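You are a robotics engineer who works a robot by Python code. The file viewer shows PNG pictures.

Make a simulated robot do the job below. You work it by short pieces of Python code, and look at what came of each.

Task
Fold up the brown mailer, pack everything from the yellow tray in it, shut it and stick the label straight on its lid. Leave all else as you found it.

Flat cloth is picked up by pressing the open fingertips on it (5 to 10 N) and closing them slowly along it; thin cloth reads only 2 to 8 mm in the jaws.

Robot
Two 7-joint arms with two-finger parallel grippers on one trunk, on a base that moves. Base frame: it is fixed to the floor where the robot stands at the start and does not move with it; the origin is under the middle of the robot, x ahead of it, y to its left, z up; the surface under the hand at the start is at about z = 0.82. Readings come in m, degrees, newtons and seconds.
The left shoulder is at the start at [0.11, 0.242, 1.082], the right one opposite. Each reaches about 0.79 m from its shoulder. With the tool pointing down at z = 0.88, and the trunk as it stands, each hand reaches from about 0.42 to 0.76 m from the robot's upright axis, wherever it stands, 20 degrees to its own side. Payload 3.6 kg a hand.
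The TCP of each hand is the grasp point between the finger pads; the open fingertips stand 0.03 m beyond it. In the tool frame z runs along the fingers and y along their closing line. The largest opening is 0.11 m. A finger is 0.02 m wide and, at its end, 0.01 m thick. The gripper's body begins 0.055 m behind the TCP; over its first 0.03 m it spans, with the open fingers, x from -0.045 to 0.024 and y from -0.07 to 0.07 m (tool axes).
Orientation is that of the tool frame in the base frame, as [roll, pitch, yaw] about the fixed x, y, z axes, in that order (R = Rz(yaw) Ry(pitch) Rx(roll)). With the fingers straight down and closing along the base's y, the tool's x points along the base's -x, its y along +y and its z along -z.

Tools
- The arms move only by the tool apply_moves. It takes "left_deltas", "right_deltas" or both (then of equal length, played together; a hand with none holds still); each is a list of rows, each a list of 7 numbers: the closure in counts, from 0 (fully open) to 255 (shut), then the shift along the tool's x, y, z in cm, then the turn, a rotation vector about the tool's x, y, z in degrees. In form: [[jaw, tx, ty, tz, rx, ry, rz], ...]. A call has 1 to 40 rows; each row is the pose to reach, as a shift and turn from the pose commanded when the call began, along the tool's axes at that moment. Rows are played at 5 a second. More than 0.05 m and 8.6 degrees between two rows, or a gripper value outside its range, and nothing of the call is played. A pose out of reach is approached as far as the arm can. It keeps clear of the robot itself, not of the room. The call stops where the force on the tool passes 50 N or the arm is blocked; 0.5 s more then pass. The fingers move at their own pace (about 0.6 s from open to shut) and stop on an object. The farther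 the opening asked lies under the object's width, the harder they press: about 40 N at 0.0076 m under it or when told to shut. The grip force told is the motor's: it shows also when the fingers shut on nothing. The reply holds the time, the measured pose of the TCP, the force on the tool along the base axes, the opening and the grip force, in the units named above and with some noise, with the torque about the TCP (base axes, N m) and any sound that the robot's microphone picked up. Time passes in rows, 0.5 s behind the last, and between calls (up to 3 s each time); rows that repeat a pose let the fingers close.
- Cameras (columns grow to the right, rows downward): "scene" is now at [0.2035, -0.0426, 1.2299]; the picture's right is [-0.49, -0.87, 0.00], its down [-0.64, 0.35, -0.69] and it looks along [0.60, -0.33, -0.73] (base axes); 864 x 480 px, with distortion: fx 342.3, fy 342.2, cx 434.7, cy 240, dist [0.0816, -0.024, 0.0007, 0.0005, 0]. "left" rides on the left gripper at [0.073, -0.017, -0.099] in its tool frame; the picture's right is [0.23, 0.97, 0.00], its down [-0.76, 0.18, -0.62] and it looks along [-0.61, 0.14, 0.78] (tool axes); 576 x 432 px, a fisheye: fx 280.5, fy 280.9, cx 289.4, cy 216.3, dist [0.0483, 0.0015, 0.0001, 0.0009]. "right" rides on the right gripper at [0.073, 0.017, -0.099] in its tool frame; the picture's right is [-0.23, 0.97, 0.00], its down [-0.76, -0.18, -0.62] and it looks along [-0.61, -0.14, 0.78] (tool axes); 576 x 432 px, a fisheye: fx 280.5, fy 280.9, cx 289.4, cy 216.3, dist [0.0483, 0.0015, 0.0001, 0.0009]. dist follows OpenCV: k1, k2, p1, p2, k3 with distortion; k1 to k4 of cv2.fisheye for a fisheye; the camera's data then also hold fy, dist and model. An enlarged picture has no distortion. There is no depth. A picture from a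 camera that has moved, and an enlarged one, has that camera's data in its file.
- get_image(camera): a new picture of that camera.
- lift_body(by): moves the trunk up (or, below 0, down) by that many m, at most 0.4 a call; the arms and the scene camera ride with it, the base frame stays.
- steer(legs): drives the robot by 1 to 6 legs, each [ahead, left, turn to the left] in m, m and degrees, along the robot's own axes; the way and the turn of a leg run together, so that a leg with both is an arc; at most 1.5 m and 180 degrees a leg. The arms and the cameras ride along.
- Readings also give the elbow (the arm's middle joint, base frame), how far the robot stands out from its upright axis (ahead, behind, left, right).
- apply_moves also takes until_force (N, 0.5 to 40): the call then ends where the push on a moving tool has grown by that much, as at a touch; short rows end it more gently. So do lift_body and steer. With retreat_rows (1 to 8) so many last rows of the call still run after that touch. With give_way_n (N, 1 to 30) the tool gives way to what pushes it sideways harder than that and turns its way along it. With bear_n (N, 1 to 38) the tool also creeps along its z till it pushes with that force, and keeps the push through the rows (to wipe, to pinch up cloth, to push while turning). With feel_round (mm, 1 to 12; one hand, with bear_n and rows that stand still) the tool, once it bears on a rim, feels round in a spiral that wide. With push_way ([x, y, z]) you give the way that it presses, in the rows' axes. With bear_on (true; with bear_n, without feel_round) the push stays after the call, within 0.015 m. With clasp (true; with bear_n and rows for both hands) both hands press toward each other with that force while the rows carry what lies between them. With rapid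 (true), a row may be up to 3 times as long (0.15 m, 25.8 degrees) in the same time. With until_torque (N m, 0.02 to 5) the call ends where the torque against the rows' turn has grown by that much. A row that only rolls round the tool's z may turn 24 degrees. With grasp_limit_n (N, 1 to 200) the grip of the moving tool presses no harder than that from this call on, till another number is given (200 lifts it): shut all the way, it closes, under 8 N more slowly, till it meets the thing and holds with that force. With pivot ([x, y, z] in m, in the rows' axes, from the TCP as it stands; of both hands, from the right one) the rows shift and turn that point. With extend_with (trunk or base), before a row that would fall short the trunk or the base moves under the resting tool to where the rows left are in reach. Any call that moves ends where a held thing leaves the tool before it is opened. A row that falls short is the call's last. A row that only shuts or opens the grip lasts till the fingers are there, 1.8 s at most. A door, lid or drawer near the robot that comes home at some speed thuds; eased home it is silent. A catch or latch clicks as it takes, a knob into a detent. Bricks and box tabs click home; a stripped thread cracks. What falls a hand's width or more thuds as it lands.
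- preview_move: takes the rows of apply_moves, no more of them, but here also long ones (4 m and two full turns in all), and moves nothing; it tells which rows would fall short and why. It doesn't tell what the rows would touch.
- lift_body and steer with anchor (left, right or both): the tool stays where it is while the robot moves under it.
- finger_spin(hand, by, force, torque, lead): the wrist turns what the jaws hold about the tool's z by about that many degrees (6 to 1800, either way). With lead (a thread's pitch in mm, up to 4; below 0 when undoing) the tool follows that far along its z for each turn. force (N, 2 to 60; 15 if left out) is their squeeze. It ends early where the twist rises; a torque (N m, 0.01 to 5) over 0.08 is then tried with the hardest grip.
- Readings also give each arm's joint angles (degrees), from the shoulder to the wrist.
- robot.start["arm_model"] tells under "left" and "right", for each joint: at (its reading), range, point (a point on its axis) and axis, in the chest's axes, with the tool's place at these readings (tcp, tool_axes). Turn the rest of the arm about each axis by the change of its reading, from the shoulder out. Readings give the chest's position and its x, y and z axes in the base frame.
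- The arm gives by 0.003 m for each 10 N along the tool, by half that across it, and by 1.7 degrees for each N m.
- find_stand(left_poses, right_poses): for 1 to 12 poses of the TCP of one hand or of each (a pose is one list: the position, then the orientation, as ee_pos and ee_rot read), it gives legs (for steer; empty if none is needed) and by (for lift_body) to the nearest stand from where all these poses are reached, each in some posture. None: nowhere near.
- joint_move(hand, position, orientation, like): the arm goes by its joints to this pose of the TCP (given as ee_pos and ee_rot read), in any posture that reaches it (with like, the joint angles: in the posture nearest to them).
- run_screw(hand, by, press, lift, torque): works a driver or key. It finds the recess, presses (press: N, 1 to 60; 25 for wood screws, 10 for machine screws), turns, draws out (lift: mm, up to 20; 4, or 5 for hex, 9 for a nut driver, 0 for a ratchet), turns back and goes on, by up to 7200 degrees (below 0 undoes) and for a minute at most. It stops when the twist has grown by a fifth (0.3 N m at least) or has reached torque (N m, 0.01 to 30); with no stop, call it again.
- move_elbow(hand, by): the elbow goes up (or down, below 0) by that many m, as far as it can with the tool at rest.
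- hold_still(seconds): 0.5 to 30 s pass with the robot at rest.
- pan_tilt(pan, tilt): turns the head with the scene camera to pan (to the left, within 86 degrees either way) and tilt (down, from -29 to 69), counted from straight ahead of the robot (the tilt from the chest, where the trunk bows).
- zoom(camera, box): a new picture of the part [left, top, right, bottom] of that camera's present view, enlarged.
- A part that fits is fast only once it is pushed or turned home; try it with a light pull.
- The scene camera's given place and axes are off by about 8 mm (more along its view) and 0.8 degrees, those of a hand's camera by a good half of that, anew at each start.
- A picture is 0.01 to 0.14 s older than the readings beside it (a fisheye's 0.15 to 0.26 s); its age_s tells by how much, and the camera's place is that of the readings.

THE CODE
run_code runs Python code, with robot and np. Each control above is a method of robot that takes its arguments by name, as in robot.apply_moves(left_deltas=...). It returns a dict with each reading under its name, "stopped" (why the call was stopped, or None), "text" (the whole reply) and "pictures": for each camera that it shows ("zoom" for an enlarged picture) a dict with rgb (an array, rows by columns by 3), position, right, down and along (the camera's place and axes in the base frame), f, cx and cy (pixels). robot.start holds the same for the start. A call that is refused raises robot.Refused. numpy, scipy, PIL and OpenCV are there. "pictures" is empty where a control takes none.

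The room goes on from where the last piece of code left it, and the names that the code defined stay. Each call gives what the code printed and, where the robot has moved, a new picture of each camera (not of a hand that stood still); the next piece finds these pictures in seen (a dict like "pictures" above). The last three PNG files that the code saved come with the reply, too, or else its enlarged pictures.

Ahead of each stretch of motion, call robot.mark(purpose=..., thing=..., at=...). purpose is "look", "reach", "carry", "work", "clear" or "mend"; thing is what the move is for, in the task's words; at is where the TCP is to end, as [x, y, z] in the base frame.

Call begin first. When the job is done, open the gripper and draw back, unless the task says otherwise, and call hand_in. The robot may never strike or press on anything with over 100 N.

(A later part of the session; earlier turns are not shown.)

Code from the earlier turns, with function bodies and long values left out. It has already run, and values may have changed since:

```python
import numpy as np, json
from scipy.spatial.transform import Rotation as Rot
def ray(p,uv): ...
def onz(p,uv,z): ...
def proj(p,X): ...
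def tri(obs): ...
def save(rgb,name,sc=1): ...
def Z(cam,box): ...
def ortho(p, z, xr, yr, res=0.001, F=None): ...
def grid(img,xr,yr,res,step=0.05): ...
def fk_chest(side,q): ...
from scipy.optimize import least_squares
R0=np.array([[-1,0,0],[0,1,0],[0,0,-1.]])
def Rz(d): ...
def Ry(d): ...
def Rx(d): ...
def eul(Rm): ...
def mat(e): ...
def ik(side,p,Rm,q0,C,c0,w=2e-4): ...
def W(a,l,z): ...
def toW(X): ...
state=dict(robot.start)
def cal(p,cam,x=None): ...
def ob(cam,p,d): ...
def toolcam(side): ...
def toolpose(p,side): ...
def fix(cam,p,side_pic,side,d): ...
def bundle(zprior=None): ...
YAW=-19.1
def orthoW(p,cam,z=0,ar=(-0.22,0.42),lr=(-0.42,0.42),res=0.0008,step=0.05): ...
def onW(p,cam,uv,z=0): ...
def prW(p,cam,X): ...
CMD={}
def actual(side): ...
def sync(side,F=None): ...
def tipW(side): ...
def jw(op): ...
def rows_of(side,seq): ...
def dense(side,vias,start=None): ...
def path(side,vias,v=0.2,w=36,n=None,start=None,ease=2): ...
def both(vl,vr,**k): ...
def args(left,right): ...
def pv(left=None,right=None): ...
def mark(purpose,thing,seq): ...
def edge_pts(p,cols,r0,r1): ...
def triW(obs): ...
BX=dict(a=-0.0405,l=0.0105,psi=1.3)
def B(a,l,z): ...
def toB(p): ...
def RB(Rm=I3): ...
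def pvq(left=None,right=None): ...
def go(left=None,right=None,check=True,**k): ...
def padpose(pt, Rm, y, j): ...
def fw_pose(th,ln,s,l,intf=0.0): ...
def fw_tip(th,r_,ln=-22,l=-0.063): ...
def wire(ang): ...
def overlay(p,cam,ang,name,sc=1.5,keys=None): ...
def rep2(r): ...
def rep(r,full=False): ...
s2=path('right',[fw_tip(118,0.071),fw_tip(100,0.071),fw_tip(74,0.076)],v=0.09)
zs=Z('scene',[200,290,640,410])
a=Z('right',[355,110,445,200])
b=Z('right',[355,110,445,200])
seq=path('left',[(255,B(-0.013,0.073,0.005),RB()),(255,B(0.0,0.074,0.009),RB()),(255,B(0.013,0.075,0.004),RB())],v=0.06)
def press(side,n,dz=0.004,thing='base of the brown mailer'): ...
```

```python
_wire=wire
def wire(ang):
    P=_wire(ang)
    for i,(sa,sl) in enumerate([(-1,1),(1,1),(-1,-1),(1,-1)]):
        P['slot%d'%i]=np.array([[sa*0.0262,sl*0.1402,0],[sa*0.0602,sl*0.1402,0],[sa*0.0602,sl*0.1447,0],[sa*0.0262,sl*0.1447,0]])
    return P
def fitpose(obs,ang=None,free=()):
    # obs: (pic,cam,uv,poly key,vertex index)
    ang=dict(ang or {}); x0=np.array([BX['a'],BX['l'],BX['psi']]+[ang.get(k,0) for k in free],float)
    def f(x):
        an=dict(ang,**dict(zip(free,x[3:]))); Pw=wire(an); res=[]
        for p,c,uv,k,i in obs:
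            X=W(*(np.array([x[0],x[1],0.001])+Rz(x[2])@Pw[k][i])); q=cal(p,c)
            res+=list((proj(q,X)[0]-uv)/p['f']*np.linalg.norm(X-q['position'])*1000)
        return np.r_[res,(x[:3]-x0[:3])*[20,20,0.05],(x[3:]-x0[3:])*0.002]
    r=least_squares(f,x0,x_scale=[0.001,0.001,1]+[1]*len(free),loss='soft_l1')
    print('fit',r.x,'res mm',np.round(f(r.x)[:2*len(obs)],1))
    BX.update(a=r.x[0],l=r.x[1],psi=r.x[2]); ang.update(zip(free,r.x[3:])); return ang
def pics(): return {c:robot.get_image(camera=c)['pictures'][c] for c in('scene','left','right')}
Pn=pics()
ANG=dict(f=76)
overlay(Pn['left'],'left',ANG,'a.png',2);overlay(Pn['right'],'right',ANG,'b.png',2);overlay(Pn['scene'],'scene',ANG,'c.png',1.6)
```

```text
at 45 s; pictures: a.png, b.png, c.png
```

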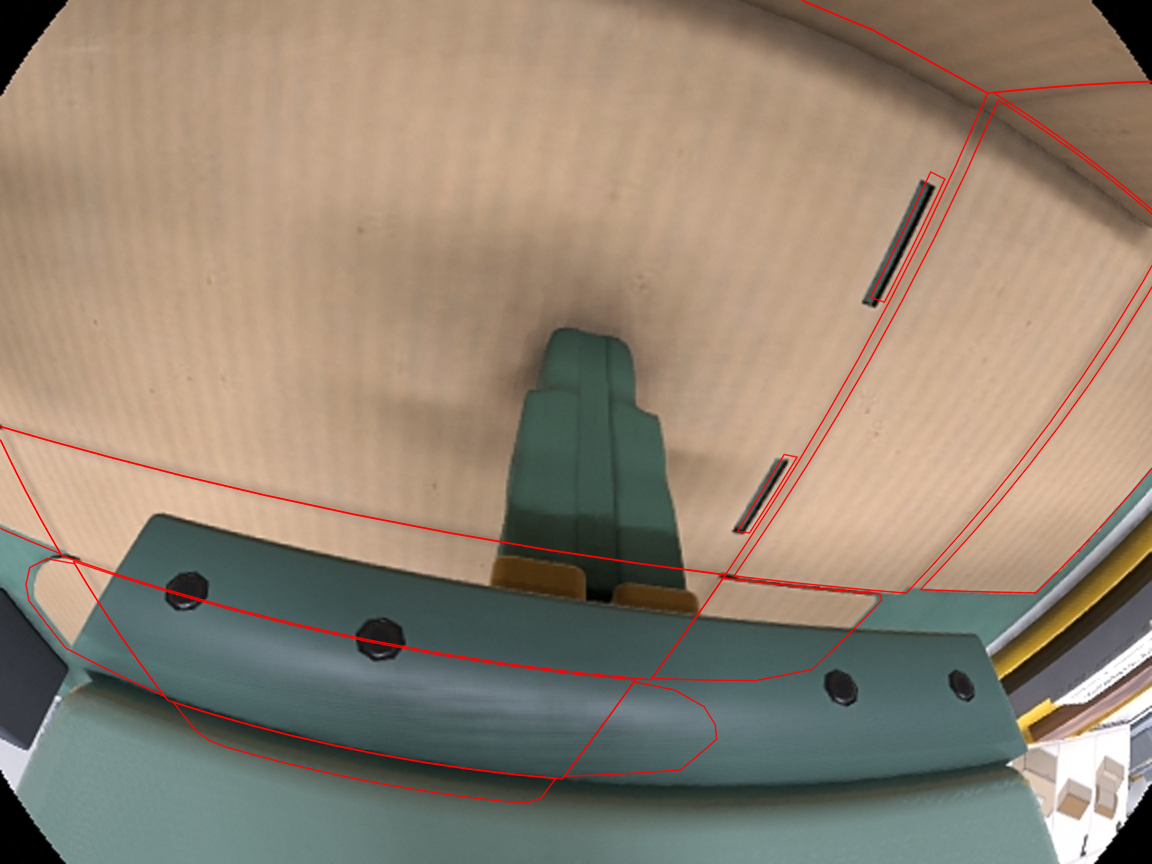

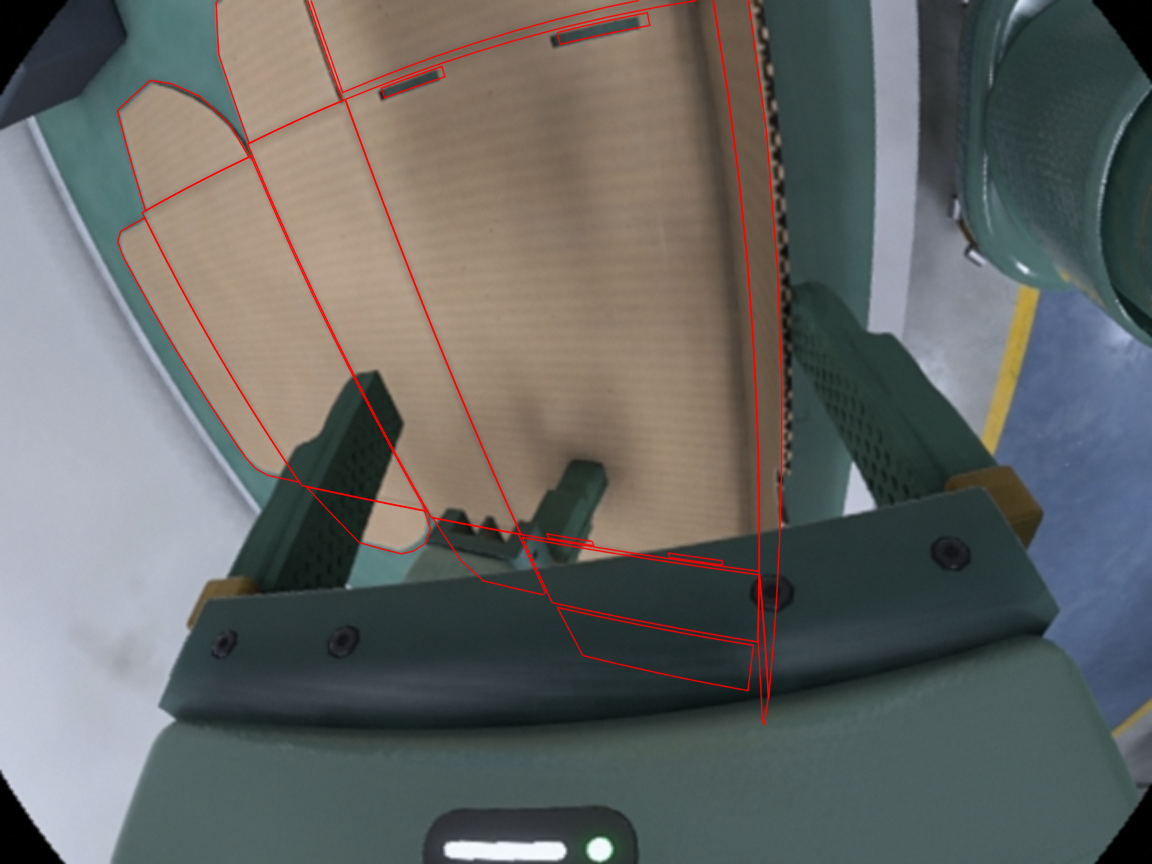

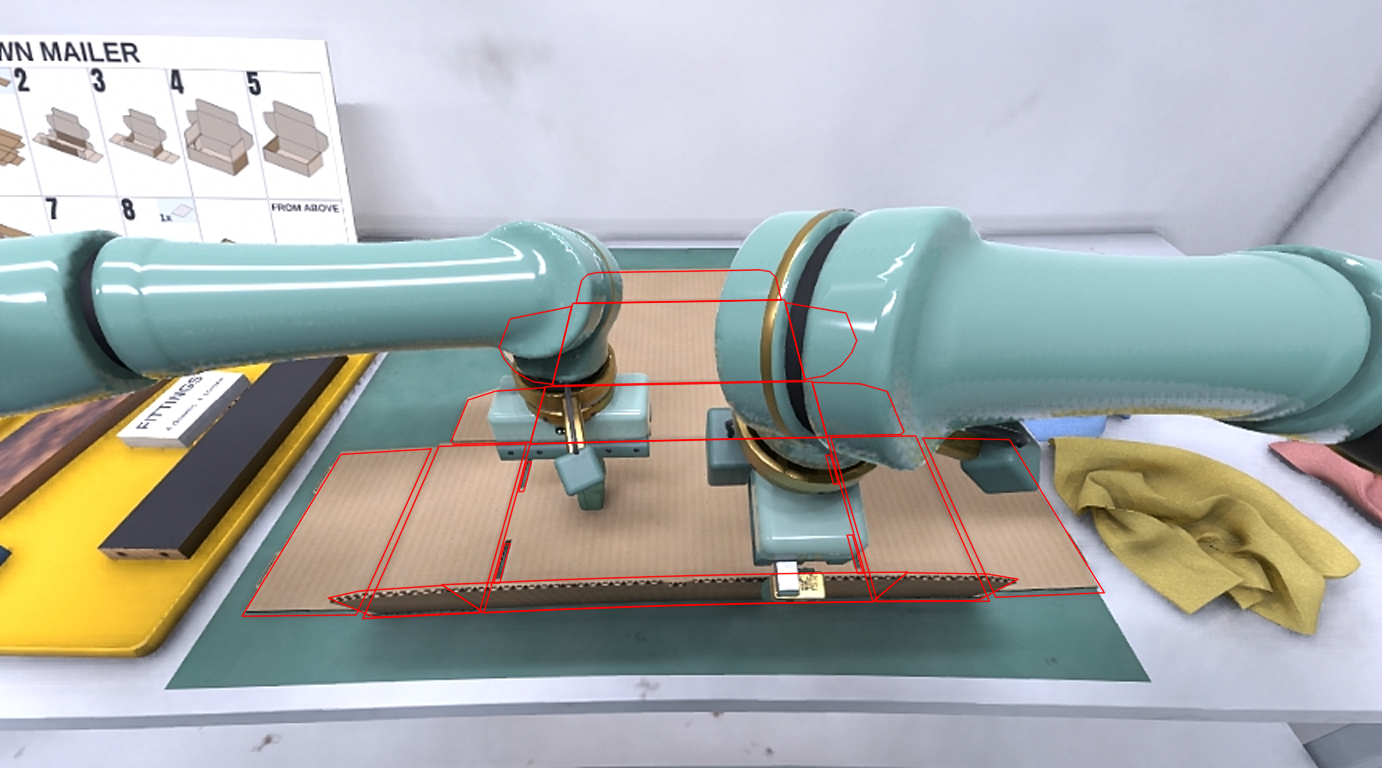

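```python
h=lambda u,v,s=2:np.array([(u+0.5)/s-0.5,(v+0.5)/s-0.5])
Lp,Rp=Pn['left'],Pn['right']
fitpose([(Lp,'left',h(922,180),'slot0',1),(Lp,'left',h(935,185),'slot0',2),(Lp,'left',h(862,302),'slot0',0),(Lp,'left',h(875,307),'slot0',3),(Lp,'left',h(778,458),'slot1',0),(Lp,'left',h(733,531),'slot1',1),
 (Rp,'right',h(551,47),'slot2',0),(Rp,'right',h(550,36),'slot2',3),(Rp,'right',h(640,26),'slot2',1),(Rp,'right',h(438,77),'slot3',0),(Rp,'right',h(380,100),'slot3',1)])
print(toB(toW(actual('left')[0])))
sync('right')
s1=path('right',[fw_tip(95,0.071),fw_tip(115,0.071,-20),fw_tip(135,0.070,-16),fw_tip(158,0.070,-12)],v=0.09)
s2=path('right',[fw_tip(135,0.070,-13),fw_tip(115,0.071,-14),fw_tip(95,0.072,-14),fw_tip(70,0.078,-14)],v=0.09,start=s1[-1])
mark('work','front wall of the brown mailer',s1)
r=go(right=s1+[s1[-1]]*2)
zs=Z('scene',[200,290,640,410])
overlay(zs,'scene',dict(f=160),'a.png',keys=['f','fL','fR'])
```

```text
fit [-0.0378  0.0101  1.5125] res mm [ 0.5 -0.4  0.9  0.2  0.6  0.4  0.9  0.4  0.4  0.4  0.2  1.3  0.2 -1.1 -0.6 -1.4  0.  -0.6  0.1  0.2 -0.7 -0.7]
[0.0092 0.0766 0.0309]
t=47.5 stopped=None
 l tcp[-0.0306  0.0871  0.0313] tip[-0.0306  0.0873  0.0013] F[-1.4  4.  27.7] T[ 0.08  0.04 -0.01] op 0.0000 gf 31.0 elb[-0.13  0.36  0.25] q[ 104   27  -96  100  119 -101  106]
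 r tcp[-0.0082 -0.051   0.075 ] tip[-0.0027 -0.0509  0.0455] F[-3.4 -0.6 15.1] T[-0.02  0.91  0.01] op 0.1100 gf 0.0 elb[-0.14 -0.31  0.17] q[  85   17  -66   99  114 -136   31]
 >> right joints allow a turn about the tool's z of: [150.0, -170.0]
   mean left [-0.59  2.79 26.89]
   mean right [-5.24 -0.42 19.46]
   cam tip right [-0.0024 -0.051   0.0447] cmd [-0.0005 -0.052   0.0387] rot [-8.4 -8.6 91.2]
at 49 s; pictures: scene, right, a.png
```

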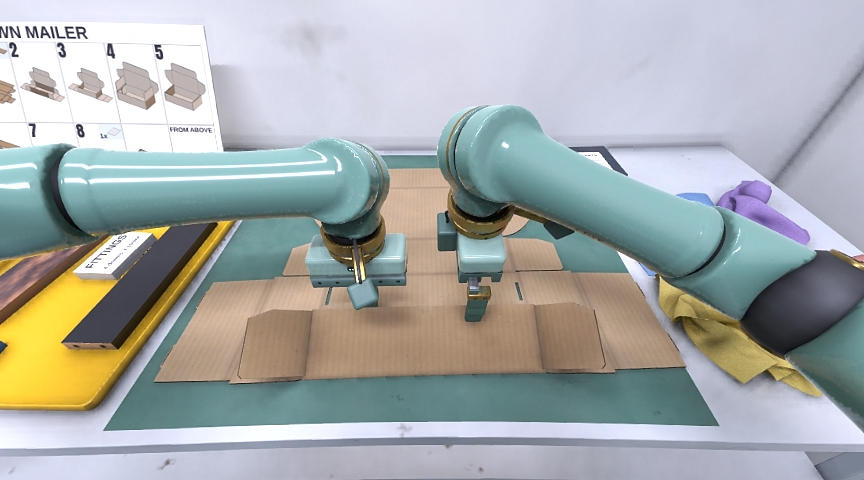

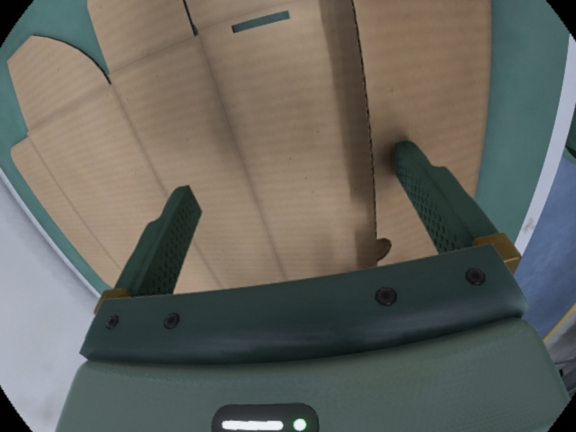

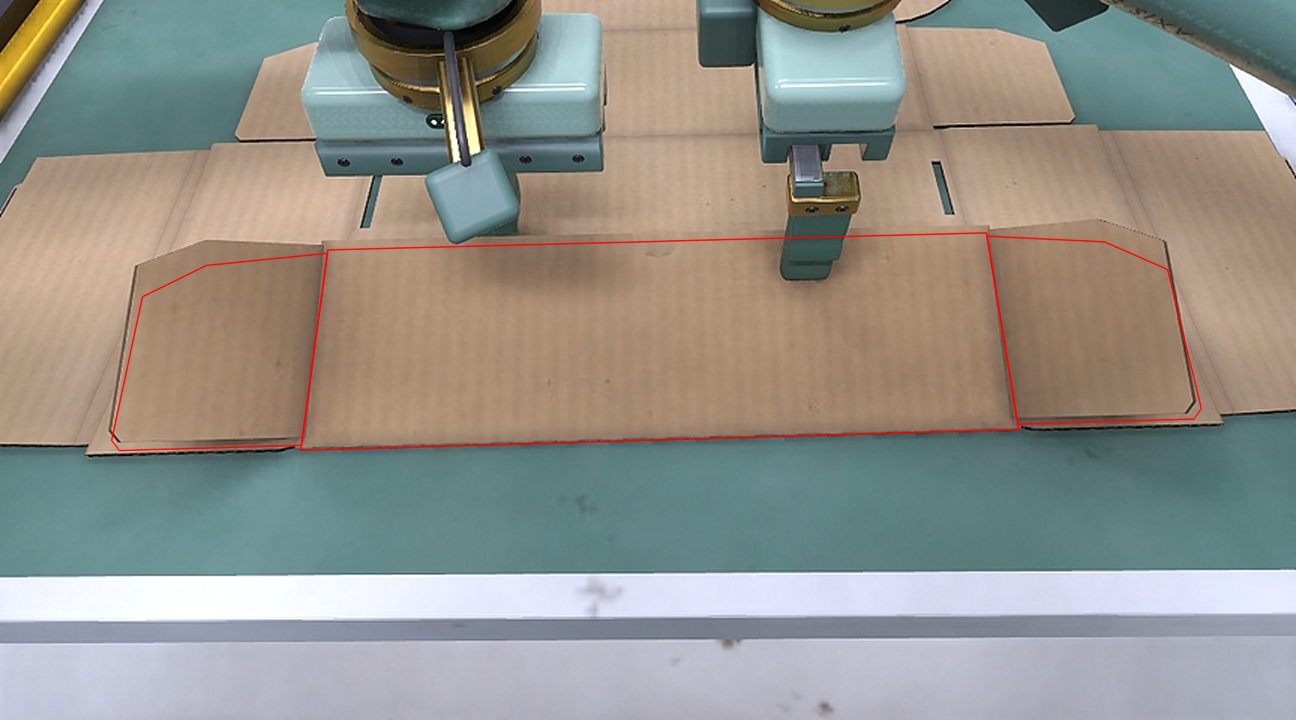

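```python
sync('right',state['right_wrist_force'])
s2=path('right',[fw_tip(135,0.070,-13),fw_tip(115,0.071,-14),fw_tip(95,0.072,-14),fw_tip(66,0.079,-14)],v=0.09)
mark('clear','front wall of the brown mailer',s2)
r=go(right=s2+[s2[-1]]*2)
zs=Z('scene',[200,290,640,410])
overlay(zs,'scene',dict(f=75),'a.png',keys=['f','fL','fR'])
```

```text
t=50.8 stopped=None
 l tcp[-0.0305  0.0871  0.0313] tip[-0.0305  0.0872  0.0013] F[-3.7  3.7 25.5] T[0.1  0.05 0.  ] op 0.0000 gf 31.2 elb[-0.13  0.35  0.25] q[ 104   27  -96  100  120 -101  107]
 r tcp[-0.1073 -0.0564  0.1176] tip[-0.0996 -0.0561  0.0886] F[0.3 0.3 0.8] T[-0.01  0.05  0.02] op 0.1100 gf 0.1 elb[-0.13 -0.34  0.23] q[  97   22  -75  124  126 -134   55]
 >> right joints allow a turn about the tool's z of: [130.0, -240.0]
   mean left [-2.89  3.49 25.32]
   mean right [-0.09 -0.25 -0.03]
   cam tip right [-0.099  -0.0561  0.086 ] cmd [-0.0979 -0.0545  0.0865] rot [-11.4 -11.9  91.2]
at 51 s; pictures: scene, right, a.png
```

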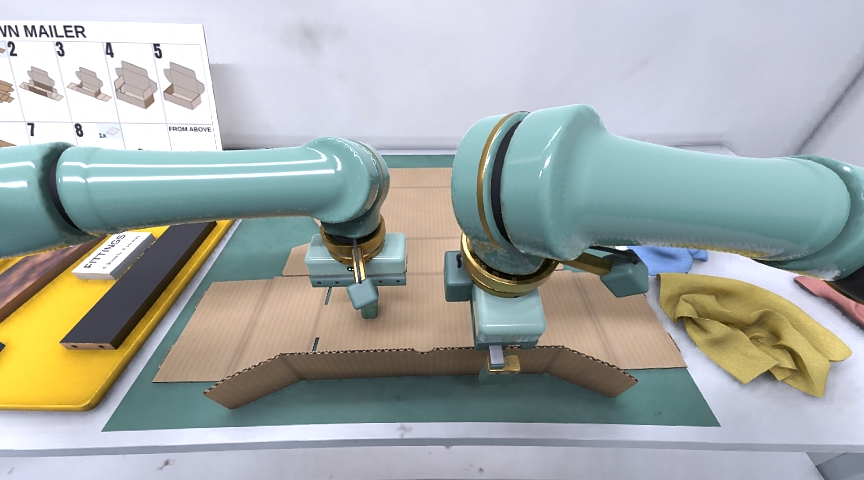

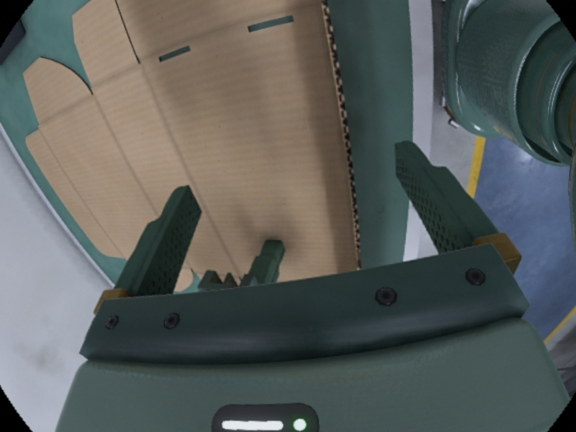

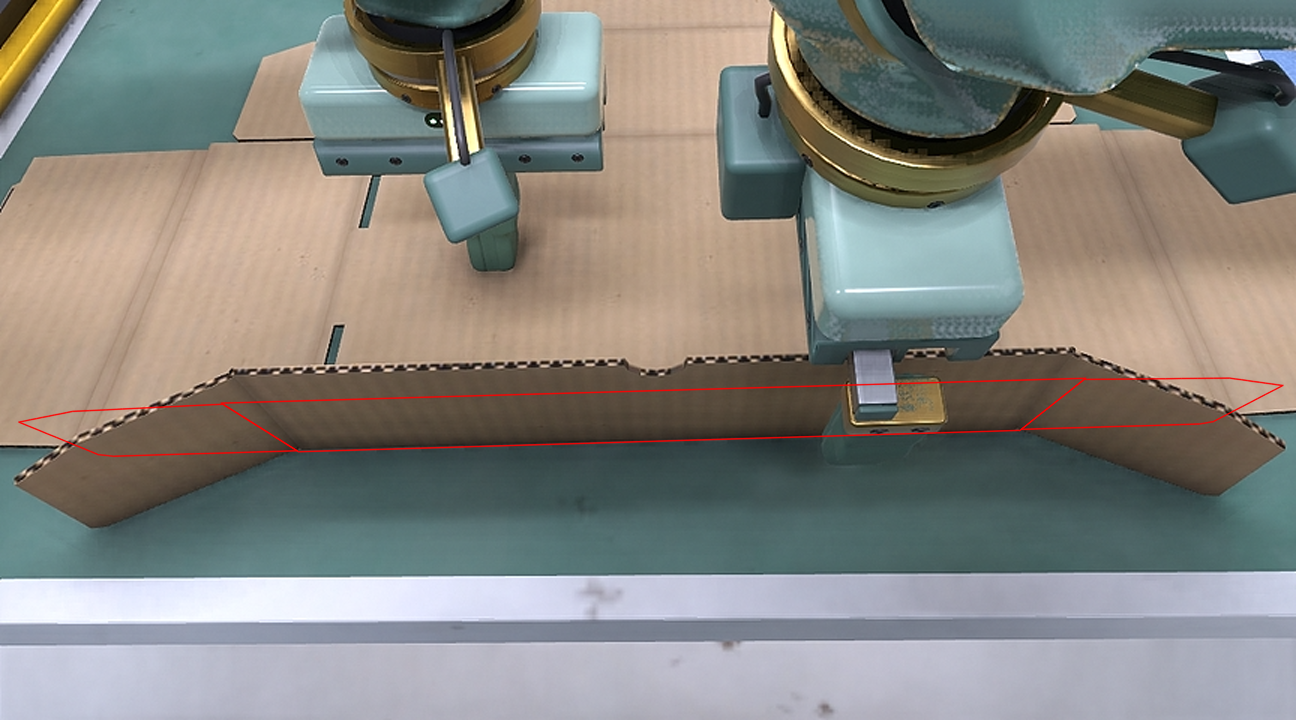

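```python
ANG=fitpose([(zs,'scene',h(231,370,1.5),'f',2),(zs,'scene',h(1075,348,1.5),'f',3),(zs,'scene',h(15,479,1.5),'fL',3),(zs,'scene',h(1285,442,1.5),'fR',3),(zs,'scene',h(297,449,1.5),'f',1),(zs,'scene',h(1022,430,1.5),'f',0)],dict(f=83,fL=-24,fR=-24),('f','fL','fR'))
BX.update(a=-0.0378,l=0.0101,psi=1.5)
def ear_pose(side,e,z=0.018,ln=-7,rad=0.055,off=0.013):
    s=-1 if side=='right' else 1; e=np.radians(e)
    c=np.array([-0.083-z*np.tan(np.radians(7))+rad*np.sin(e)-off*np.cos(e), s*(0.146+rad*np.cos(e)+off*np.sin(e)), z])
    Rm=Ry(ln)@Rz(-90*s)
    return padpose(c,Rm,-s*0.060,0)
sync('right')
seq=path('right',[padpose((-0.120,-0.13,0.04),Ry(-9)@Rz(90),0.060,0),ear_pose('right',-32)]+[ear_pose('right',e) for e in(-10,15,40,65,90,115,140,160)],v=0.11)
print(len(seq))
mark('work','front right ear of the brown mailer',seq)
r=go(right=seq+[seq[-1]]*2)
zs=Z('scene',[400,260,680,416])
```

```text
fit [ -0.0372   0.0098   1.3435  82.212  -21.9132 -21.278 ] res mm [-0.9 -0.4  0.9 -0.3 -1.3  0.   2.3 -0.   0.8 -0.1 -1.2 -0.2]
17
t=54.7 stopped=None
 l tcp[-0.0304  0.087   0.0313] tip[-0.0305  0.0871  0.0013] F[-3.1  4.1 26.5] T[ 0.1   0.07 -0.03] op 0.0000 gf 31.2 elb[-0.13  0.35  0.25] q[ 104   27  -96  100  120 -101  107]
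 r tcp[-0.0339 -0.0862  0.0569] tip[-0.0302 -0.0861  0.0271] F[ 1.1 -0.7  0.6] T[-0.01 -0.03  0.04] op 0.1099 gf 0.1 elb[-0.15 -0.35  0.17] q[  84   24  -68  107  117 -133   32]
 >> right joints allow a turn about the tool's z of: [150.0, -220.0]
   mean left [-3.26  4.28 25.76]
   mean right [ 0.57 -0.52 -0.42]
   cam tip right [-0.0298 -0.0862  0.0252] cmd [-0.0298 -0.0885  0.0263] rot [-5.5 -5.5 91.4]
at 55 s; pictures: scene, right, 199_zoom.png
```

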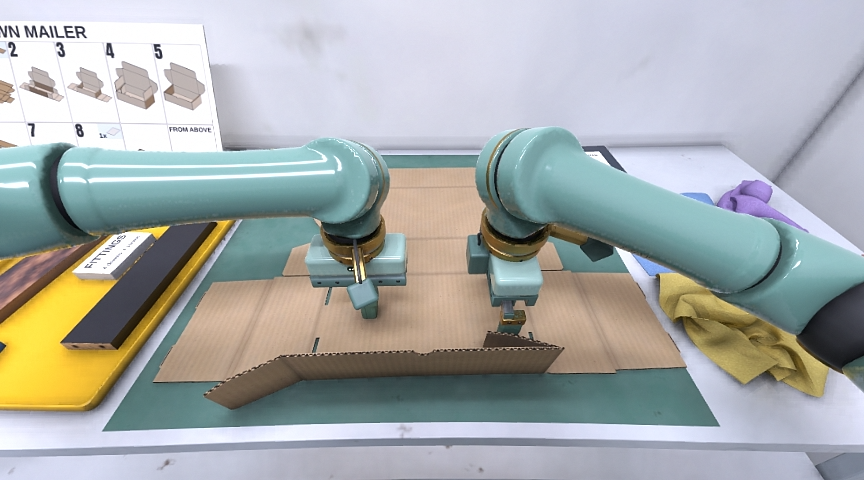

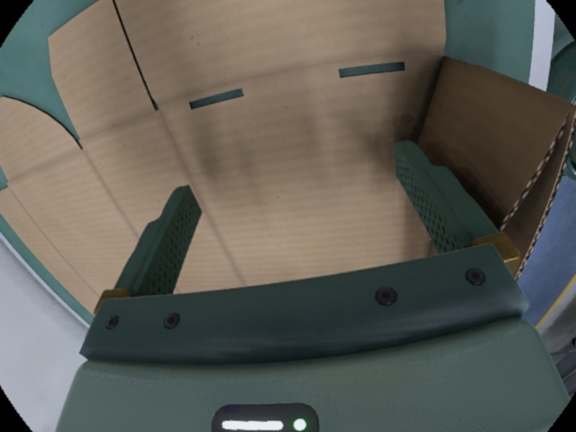

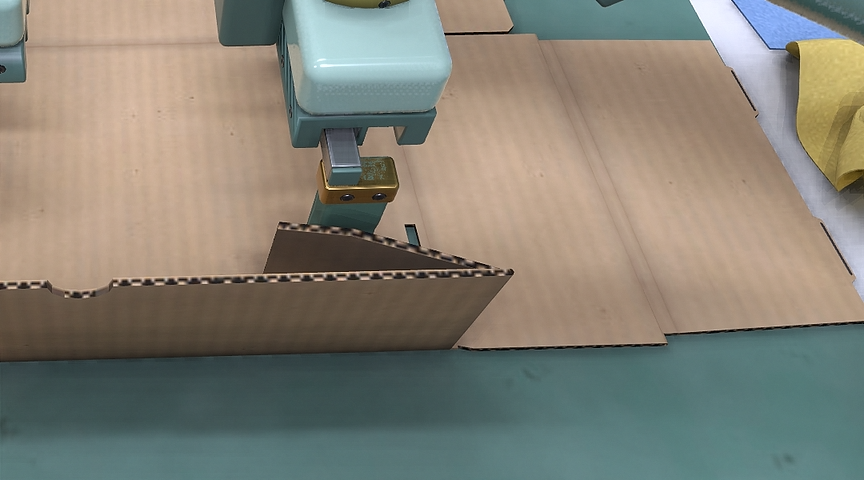

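```python
def sync(side,F=None):
    t=np.array(state[side+'_ee_pos']);Rt=mat(state[side+'_ee_rot'])
    if F is not None:
        f=Rt.T@np.array(F); t=t-Rt@(f*np.array([0.00018,0.00018,0.00038]))
    CMD[side]=[CMD[side][0],t,Rt]
def go(left=None,right=None,check=True,**k):
    if check:
        t=pvq(left,right)
        if 'every row is in reach' not in t: raise RuntimeError(t)
    r=rep(robot.apply_moves(**args(left,right),**k))
    for side,seq in(('left',left),('right',right)):
        if seq is None: continue
        j,tip,Rw=seq[-1];Rb=Rz(YAW)@Rw@R0
        CMD[side]=[j,W(*tip)-Rb[:,2]*0.03,Rb]
        if r['stopped'] or 'bear_n' in k or 'give_way_n' in k or 'out of reach' in r['text']:
            sync(side,r.get(side+'_mean force',r[side+'_wrist_force']))
            if r['stopped'] and len({s[0] for s in seq})>1: CMD[side][0]=jw(r[side+'_opening'])
        t=np.array(r[side+'_ee_pos']);Rt=mat(r[side+'_ee_rot'])
        print('   box tip',side,toB(toW(t+Rt[:,2]*0.03)),'planned',toB(tip),'rot err',np.round(np.degrees(Rot.from_matrix(Rz(-YAW)@Rt@Rb.T@Rz(YAW)).as_rotvec()),1))
    return r
def padB(side,y):
    t=np.array(state[side+'_ee_pos']);Rt=mat(state[side+'_ee_rot']); return toB(toW(t+Rt@[0,y,0.03]))
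sync('right')
vias=[ear_pose('right',135,0.03),ear_pose('right',105,0.05),ear_pose('right',80,0.075,off=0.018),
      (0,B(0.07,-0.178,0.075),RB(Rz(55))),padpose((0.116,-0.229,0.03),Rx(2.5)@Rz(8),-0.055,0),padpose((0.118,-0.228,0.003),Rx(2.5),-0.055,0)]
seq=path('right',vias,v=0.16,w=40)
for j,p,Rw in seq: print(toB(p+Rw@[0,-0.06,0]),toB(p+Rw@[0,0.06,0]))
print(pvq(right=seq))
```

```text
[ 0.0699 -0.1014  0.036 ] [-0.0492 -0.1015  0.0214]
[ 0.0814 -0.1187  0.0461] [-0.0378 -0.1187  0.0315]
[ 0.0865 -0.1434  0.0639] [-0.0326 -0.1434  0.0493]
[ 0.0806 -0.1664  0.0838] [-0.0385 -0.1664  0.0692]
[ 0.0803 -0.1799  0.0883] [-0.0386 -0.1688  0.0759]
[ 0.0894 -0.1892  0.0857] [-0.0272 -0.1623  0.0764]
[ 0.1016 -0.1979  0.0824] [-0.0106 -0.1558  0.0763]
[ 0.113  -0.206   0.0786] [ 0.0072 -0.1493  0.0758]
[ 0.1195 -0.2131  0.0747] [ 0.0222 -0.1429  0.0748]
[ 0.1217 -0.2193  0.071 ] [ 0.0347 -0.1367  0.0718]
[ 0.1221 -0.2245  0.0658] [ 0.0471 -0.1308  0.0675]
[ 0.1212 -0.2285  0.0591] [ 0.0595 -0.1256  0.0617]
[ 0.1196 -0.2314  0.0508] [ 0.0724 -0.1212  0.0543]
[ 0.1179 -0.2332  0.0409] [ 0.086  -0.1176  0.0453]
[ 0.1167 -0.2339  0.0292] [ 0.1006 -0.1151  0.0344]
[ 0.1176 -0.2334  0.0102] [ 0.1136 -0.1135  0.0154]
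[ 0.118  -0.233   0.0028] [ 0.118  -0.1131  0.008 ]
every row is in reach
at 55 s; pictures: scene
```

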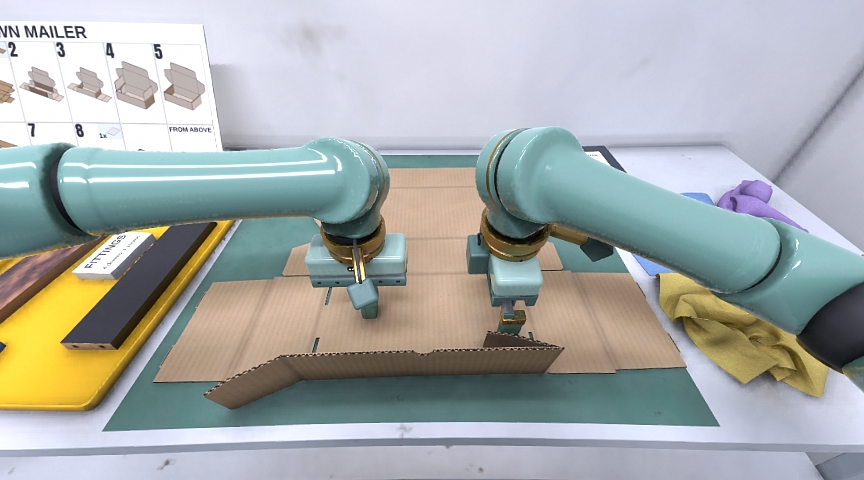

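```python
vias=[ear_pose('right',135,0.032),ear_pose('right',108,0.058),ear_pose('right',85,0.092,off=0.014),
      (0,B(0.07,-0.175,0.092),RB(Rz(55))),padpose((0.116,-0.229,0.03),Rx(2.5)@Rz(8),-0.055,0),padpose((0.118,-0.228,0.003),Rx(2.5),-0.055,0)]
seq=path('right',vias,v=0.16,w=40)
mark('reach','back right ear of the brown mailer',seq)
r=go(right=seq)
print(padB('right',-0.055))
zr=Z('right',[120,120,300,300])
zs=Z('scene',[400,230,700,400])
```

```text
t=58.6 stopped=None
 l tcp[-0.0303  0.087   0.0313] tip[-0.0304  0.0871  0.0013] F[-2.4  3.4 25.6] T[ 0.1   0.05 -0.01] op 0.0000 gf 30.9 elb[-0.13  0.35  0.25] q[ 104   27  -96  100  120 -101  107]
 r tcp[ 0.0854 -0.1631  0.0356] tip[ 0.0852 -0.1619  0.0056] F[-0.4  0.4 -0.2] T[-0.    0.01 -0.01] op 0.1100 gf 0.1 elb[-0.14 -0.35  0.21] q[  93   25  -76   71  117 -114   80]
 >> right joints allow a turn about the tool's z of: [100.0, -270.0]
   box tip right [ 0.1185 -0.1752  0.0046] planned [ 0.118  -0.1731  0.0054] rot err [-0.2  0.2  0. ]
[ 0.1185 -0.2301  0.0024]
at 59 s; pictures: scene, right, 205_zoom.png, 206_zoom.png
```

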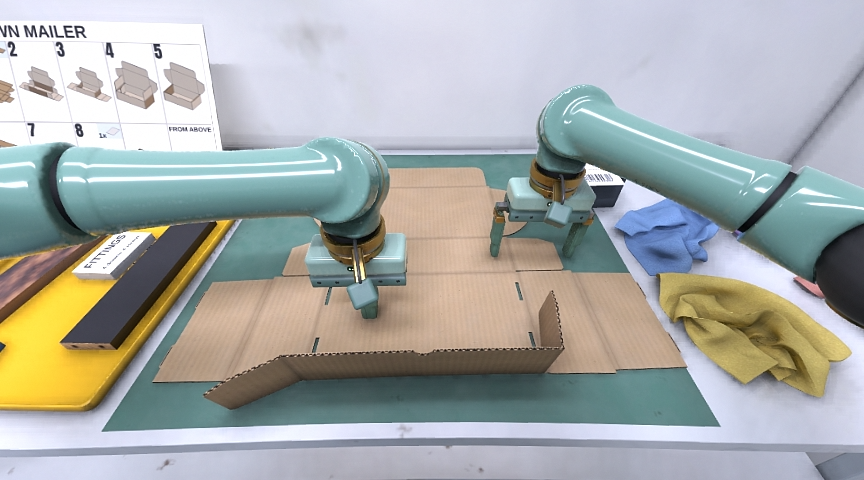

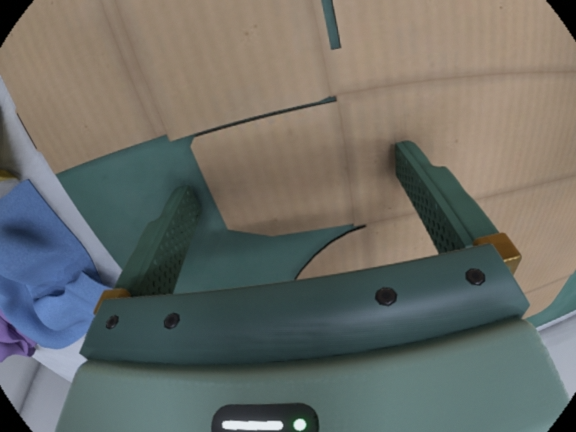

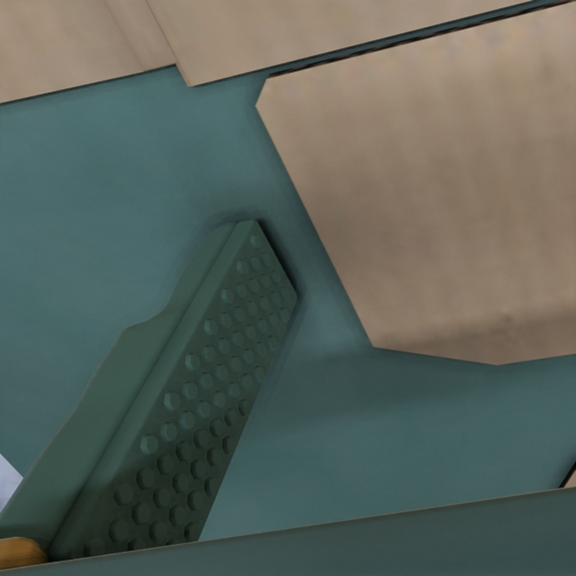

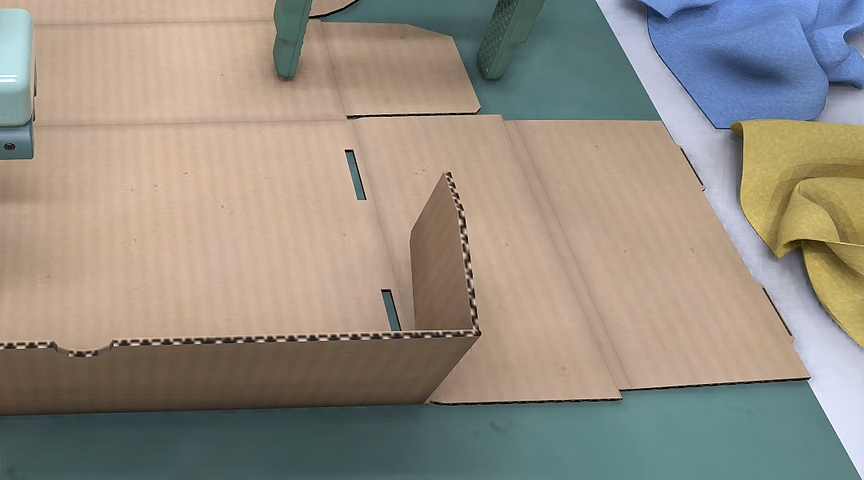

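```python
print([toB(x) for x in onW(zr,'right',[[256,105],[372,346]],0.0015)])
ANG=fitpose([(zs,'scene',[478,330],'f',3),(zs,'scene',[446,172],'fR',3),(zs,'scene',[426,402],'f',0),(zs,'scene',[809,377],'iR',3),(zs,'scene',[621,398],'sR',3),(zs,'scene',[501,114],'sR',2),(zr,'right',[256,105],'bR',2),(zr,'right',[372,346],'bR',3)],dict(f=82,fL=-22,fR=80),('f','fR'))
def touch_slide(side,y,l_edge,gap=0.0005,n=1.5):
    sync(side); tp,Rw=tipW(side); j=CMD[side][0]; p=padB(side,y); dl=l_edge-p[1]; dl-=np.sign(dl)*gap; dz=-0.0017-p[2]
    print('dl,dz',dl,dz)
    seq=[(j,tp+RB()@np.array([0,dl*u,dz*v]),Rw) for u,v in[(0.2,0.6),(0.45,0.95),(0.7,1),(0.9,1),(1,1),(1,1)]]
    return seq
seq=touch_slide('right',-0.055,-0.223)
mark('reach','back right ear of the brown mailer',seq)
r=go(right=seq,bear_n=1.5); print(padB('right',-0.055))
zr=Z('right',[150,150,240,240])
```

```text
[array([ 0.0866, -0.2207,  0.0005]), array([ 0.1433, -0.2212,  0.0005])]
fit [-0.0373  0.0115  1.3566 81.0852 81.6517] res mm [ 0.  -0.1 -0.   0.4 -1.6  0.6  1.7  0.8  0.3 -0.1 -0.2  0.   0.2  2.4  0.6  2.6]
dl,dz 0.007714431901443414 -0.004117115627615153
t=59.9 stopped=None
 l tcp[-0.0304  0.087   0.0313] tip[-0.0305  0.0871  0.0013] F[-3.7  3.6 25.2] T[0.1  0.05 0.  ] op 0.0000 gf 30.1 elb[-0.13  0.35  0.25] q[ 104   27  -96  100  120 -101  107]
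 r tcp[ 0.0852 -0.1545  0.0325] tip[ 0.0852 -0.1533  0.0025] F[ 0.3 -2.   1.1] T[-0.2  -0.01 -0.02] op 0.1100 gf 0.1 elb[-0.14 -0.35  0.2 ] q[  93   24  -77   70  116 -113   81]
 >> right joints allow a turn about the tool's z of: [100.0, -270.0]
   box tip right [ 0.1186 -0.1676  0.0015] planned [ 0.1184 -0.1685  0.0005] rot err [ 0.  -0.2 -0.2]
[ 0.1185 -0.2226 -0.0007]
at 60 s; pictures: scene, right, 210_zoom.png
```

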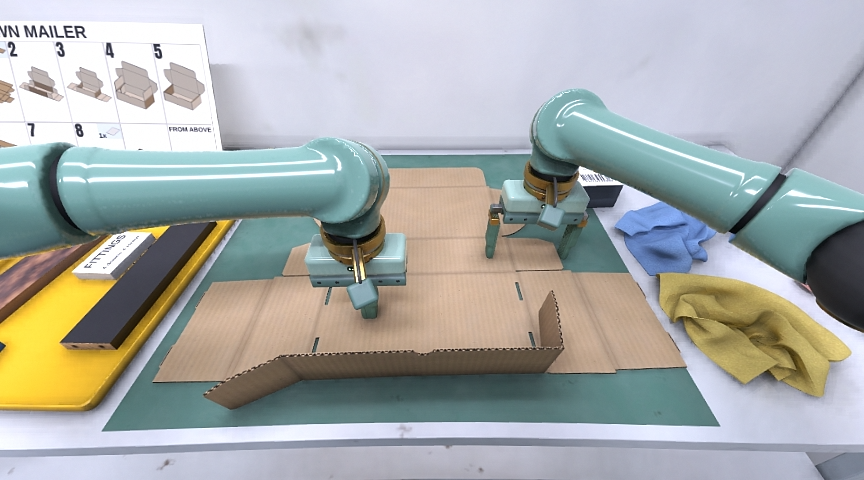

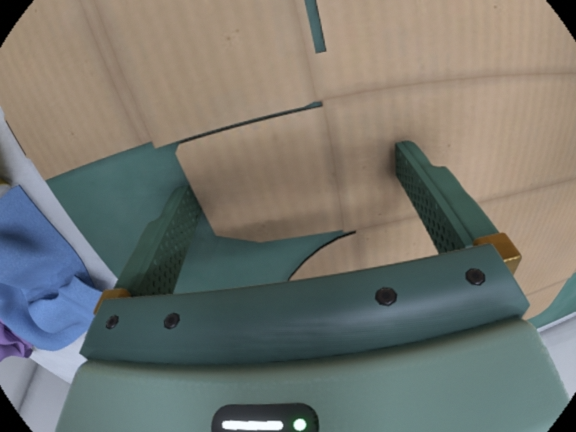

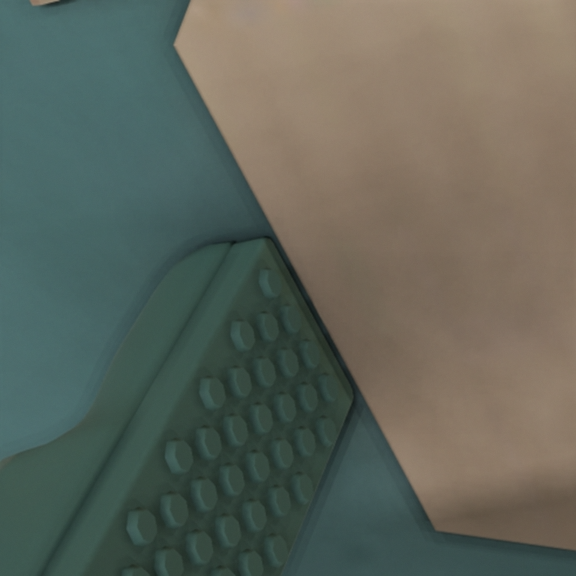

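```python
def edge_lift(side,rr,angs,leans,pre=0.0025,n=5,thing=''):
    s=-1 if side=='right' else 1; y=s*0.055
    sync(side,state[side+'_wrist_force']); tp,Rw=tipW(side); p=padB(side,y); j=CMD[side][0]
    l0=leans[0]; Rm=lambda ln:Rx(-s*ln)
    seq=[padpose(p+[0,-s*pre*u,0],Rm(l0),y,j) for u in(0.5,1,1,1)]
    for th,ln in zip(angs,leans):
        c=p+[0,-s*(pre+rr*(1-np.cos(np.radians(th)))),rr*np.sin(np.radians(th))]
        seq.append(padpose(c,Rm(ln),y,j))
    mark('work',thing,seq)
    return go(**{side:seq},bear_n=n,push_way=((Rw@R0).T@RB()@np.array([0,-s,0.])).tolist())
r=edge_lift('right',0.077,[1.5,4,8,13,19,26,33,40,46],[2.5,2.5,3,4,6,8,10,12,14],thing='back right ear of the brown mailer')
print(padB('right',-0.055))
```

```text
t=63.0 stopped=None
 l tcp[-0.0303  0.087   0.0313] tip[-0.0304  0.0871  0.0013] F[-3.5  1.3 26.7] T[ 0.06  0.08 -0.03] op 0.0000 gf 31.1 elb[-0.13  0.35  0.25] q[ 104   27  -96  100  120 -101  107]
 r tcp[ 0.0853 -0.1364  0.0974] tip[ 0.085  -0.1289  0.0683] F[-1.2 -0.7  0.4] T[ 0.   -0.01 -0.01] op 0.1100 gf 0.1 elb[-0.14 -0.35  0.23] q[  96   26  -71   72  126 -113   80]
 >> right joints allow a turn about the tool's z of: [120.0, -280.0]
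   box tip right [ 0.119  -0.1433  0.0673] planned [ 0.1185 -0.1432  0.068 ] rot err [ 0.4  0.2 -0.1]
[ 0.1189 -0.1965  0.0537]
at 63 s; pictures: scene, right
```

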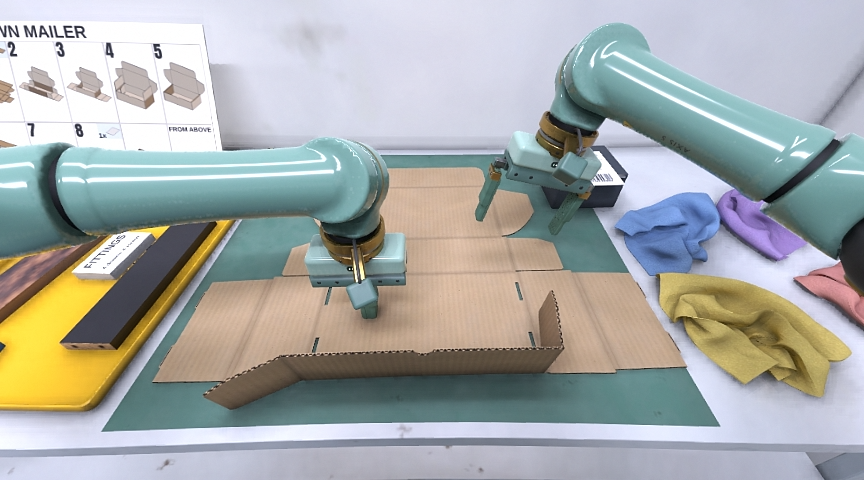

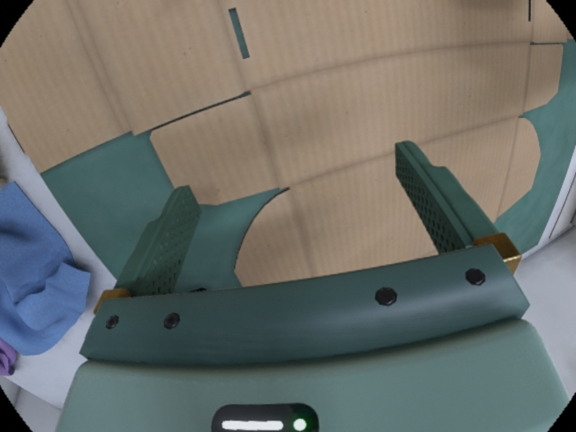

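```python
zr=Z('right',[125,80,305,260])
zs=Z('scene',[470,215,614,295])
print(r['text'])
```

```text
time: 63.0
left_ee_pos: [0.5672, -0.1531, 0.8523]
left_ee_rot: [179.7, -0.1, 162.2]
left_wrist_force: [-2.9, 2.4, 26.7]
left_still pressing with: 26
left_ft_torque: [0.08, 0.06, -0.03]
left_opening: 0.0
left_gripper_force: 31.1
left_joint angles: [103.8, 26.8, -96.2, 100.5, 119.6, -101.1, 106.7]
left_elbow: [0.5569, 0.1315, 1.0732]
right_ee_pos: [0.6034, -0.402, 0.9184]
right_ee_rot: [165.6, -0.2, 162.2]
right_wrist_force: [-1.4, -0.3, 0.4]
right_ft_torque: [0.0, -0.01, -0.01]
right_opening: 0.11
right_gripper_force: 0.1
right_joint angles: [96.3, 25.8, -71.2, 71.6, 125.7, -112.7, 80.0]
right_elbow: [0.3213, -0.5338, 1.0495]
right joints allow a turn about the tool's z of: [120.0, -280.0]
trunk travel left (down, up): [-0.2, 0.563]
robot x, y, heading: [0.0584, -0.0701, -19.3]
stands out: [0.677, 0.322, 0.418, 0.429]
chest position: [0.1431, -0.1005, 1.0874]
chest axes: [[0.9133, -0.3213, -0.2501], [0.3319, 0.9433, 0.0002], [0.2359, -0.0832, 0.9682]]
head pan, tilt: [0.0, 42.9]
at 63 s; pictures: 215_zoom.png, 216_zoom.png
```

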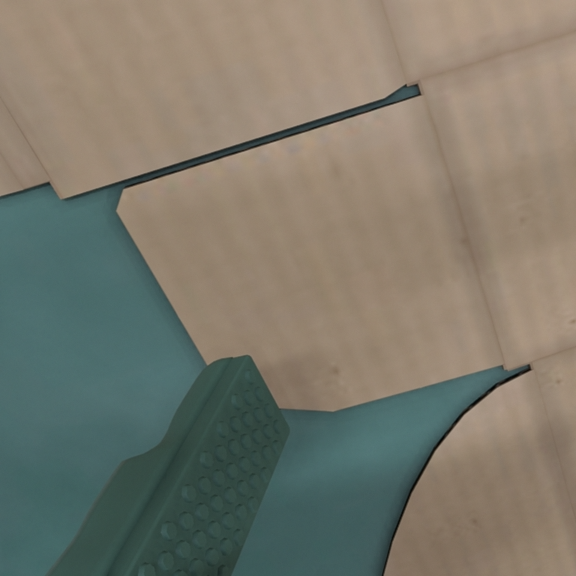

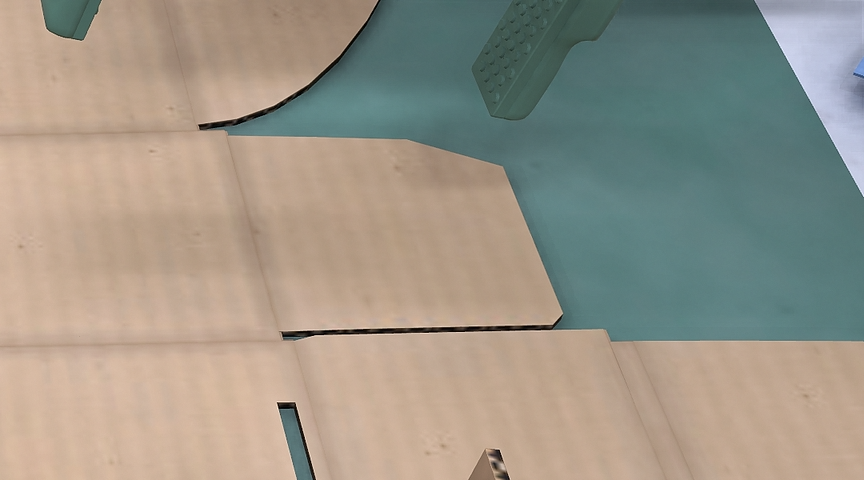

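```python
ANG=fitpose([(zs,'scene',[563,314],'bR',2),(zs,'scene',[503,166],'bR',3),(zs,'scene',[409,139],'bR',4),(zs,'scene',[607,329],'sR',2),(zs,'scene',[277,402],'slot3',1),(zr,'right',[116,210],'bR',2),(zr,'right',[333,411],'bR',4),(zr,'right',[62,199],'sR',2),(zr,'right',[505,370],'b',3)],ANG,('bR',))
sync('right')
seq=path('right',[padpose((0.118,-0.226,0.022),Rx(6),-0.055,0),padpose((0.118,-0.2275,0.002),Rx(2.5),-0.055,0)],v=0.12)
mark('mend','back right ear of the brown mailer',seq)
r=go(right=seq); print(padB('right',-0.055))
seq=touch_slide('right',-0.055,-0.2215,gap=0)
r=go(right=seq,bear_n=1.5); print(padB('right',-0.055))
zr=Z('right',[150,150,240,240])
```

```text
fit [-0.0379  0.0115  1.4398 -0.1677] res mm [-0.2  0.2 -0.4  0.3 -1.3 -0.2 -0.6  0.2 -0.3  0.5 -1.1  0.2 -0.1  1.2 -1.6 -0.1  0.3  0.9]
t=64.5 stopped=None
 l tcp[-0.0303  0.087   0.0313] tip[-0.0304  0.0871  0.0013] F[-3.9  1.8 25.7] T[0.07 0.09 0.04] op 0.0000 gf 31.5 elb[-0.13  0.35  0.25] q[ 104   27  -96  100  120 -101  107]
 r tcp[ 0.0839 -0.1591  0.0348] tip[ 0.0839 -0.1578  0.0048] F[ 0.5 -0.2  0.7] T[0. 0. 0.] op 0.1100 gf 0.1 elb[-0.14 -0.35  0.21] q[  93   25  -77   72  116 -113   81]
 >> right joints allow a turn about the tool's z of: [100.0, -270.0]
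   box tip right [ 0.1176 -0.1723  0.0038] planned [ 0.118  -0.1726  0.0044] rot err [-0.1 -0.2 -0. ]
[ 0.1175 -0.2273  0.0015]
dl,dz 0.0057719720762519355 -0.0032233507835186187
t=65.8 stopped=None
 l tcp[-0.0303  0.087   0.0313] tip[-0.0304  0.0871  0.0013] F[-3.5  1.9 25.8] T[ 0.13  0.08 -0.02] op 0.0000 gf 31.0 elb[-0.13  0.35  0.25] q[ 104   27  -96  100  120 -101  107]
 r tcp[ 0.0849 -0.1543  0.0303] tip[ 0.085  -0.1532  0.0003] F[-0.7 -3.8  0.7] T[-0.17  0.03 -0.03] op 0.1100 gf 0.1 elb[-0.14 -0.34  0.21] q[  93   24  -77   71  116 -113   81]
 >> right joints allow a turn about the tool's z of: [100.0, -270.0]
   box tip right [ 0.1188 -0.1677 -0.0007] planned [ 0.1176 -0.1665  0.0006] rot err [-0.3 -0.  -0.1]
[ 0.1187 -0.2226 -0.0027]
at 66 s; pictures: scene, right, 221_zoom.png
```

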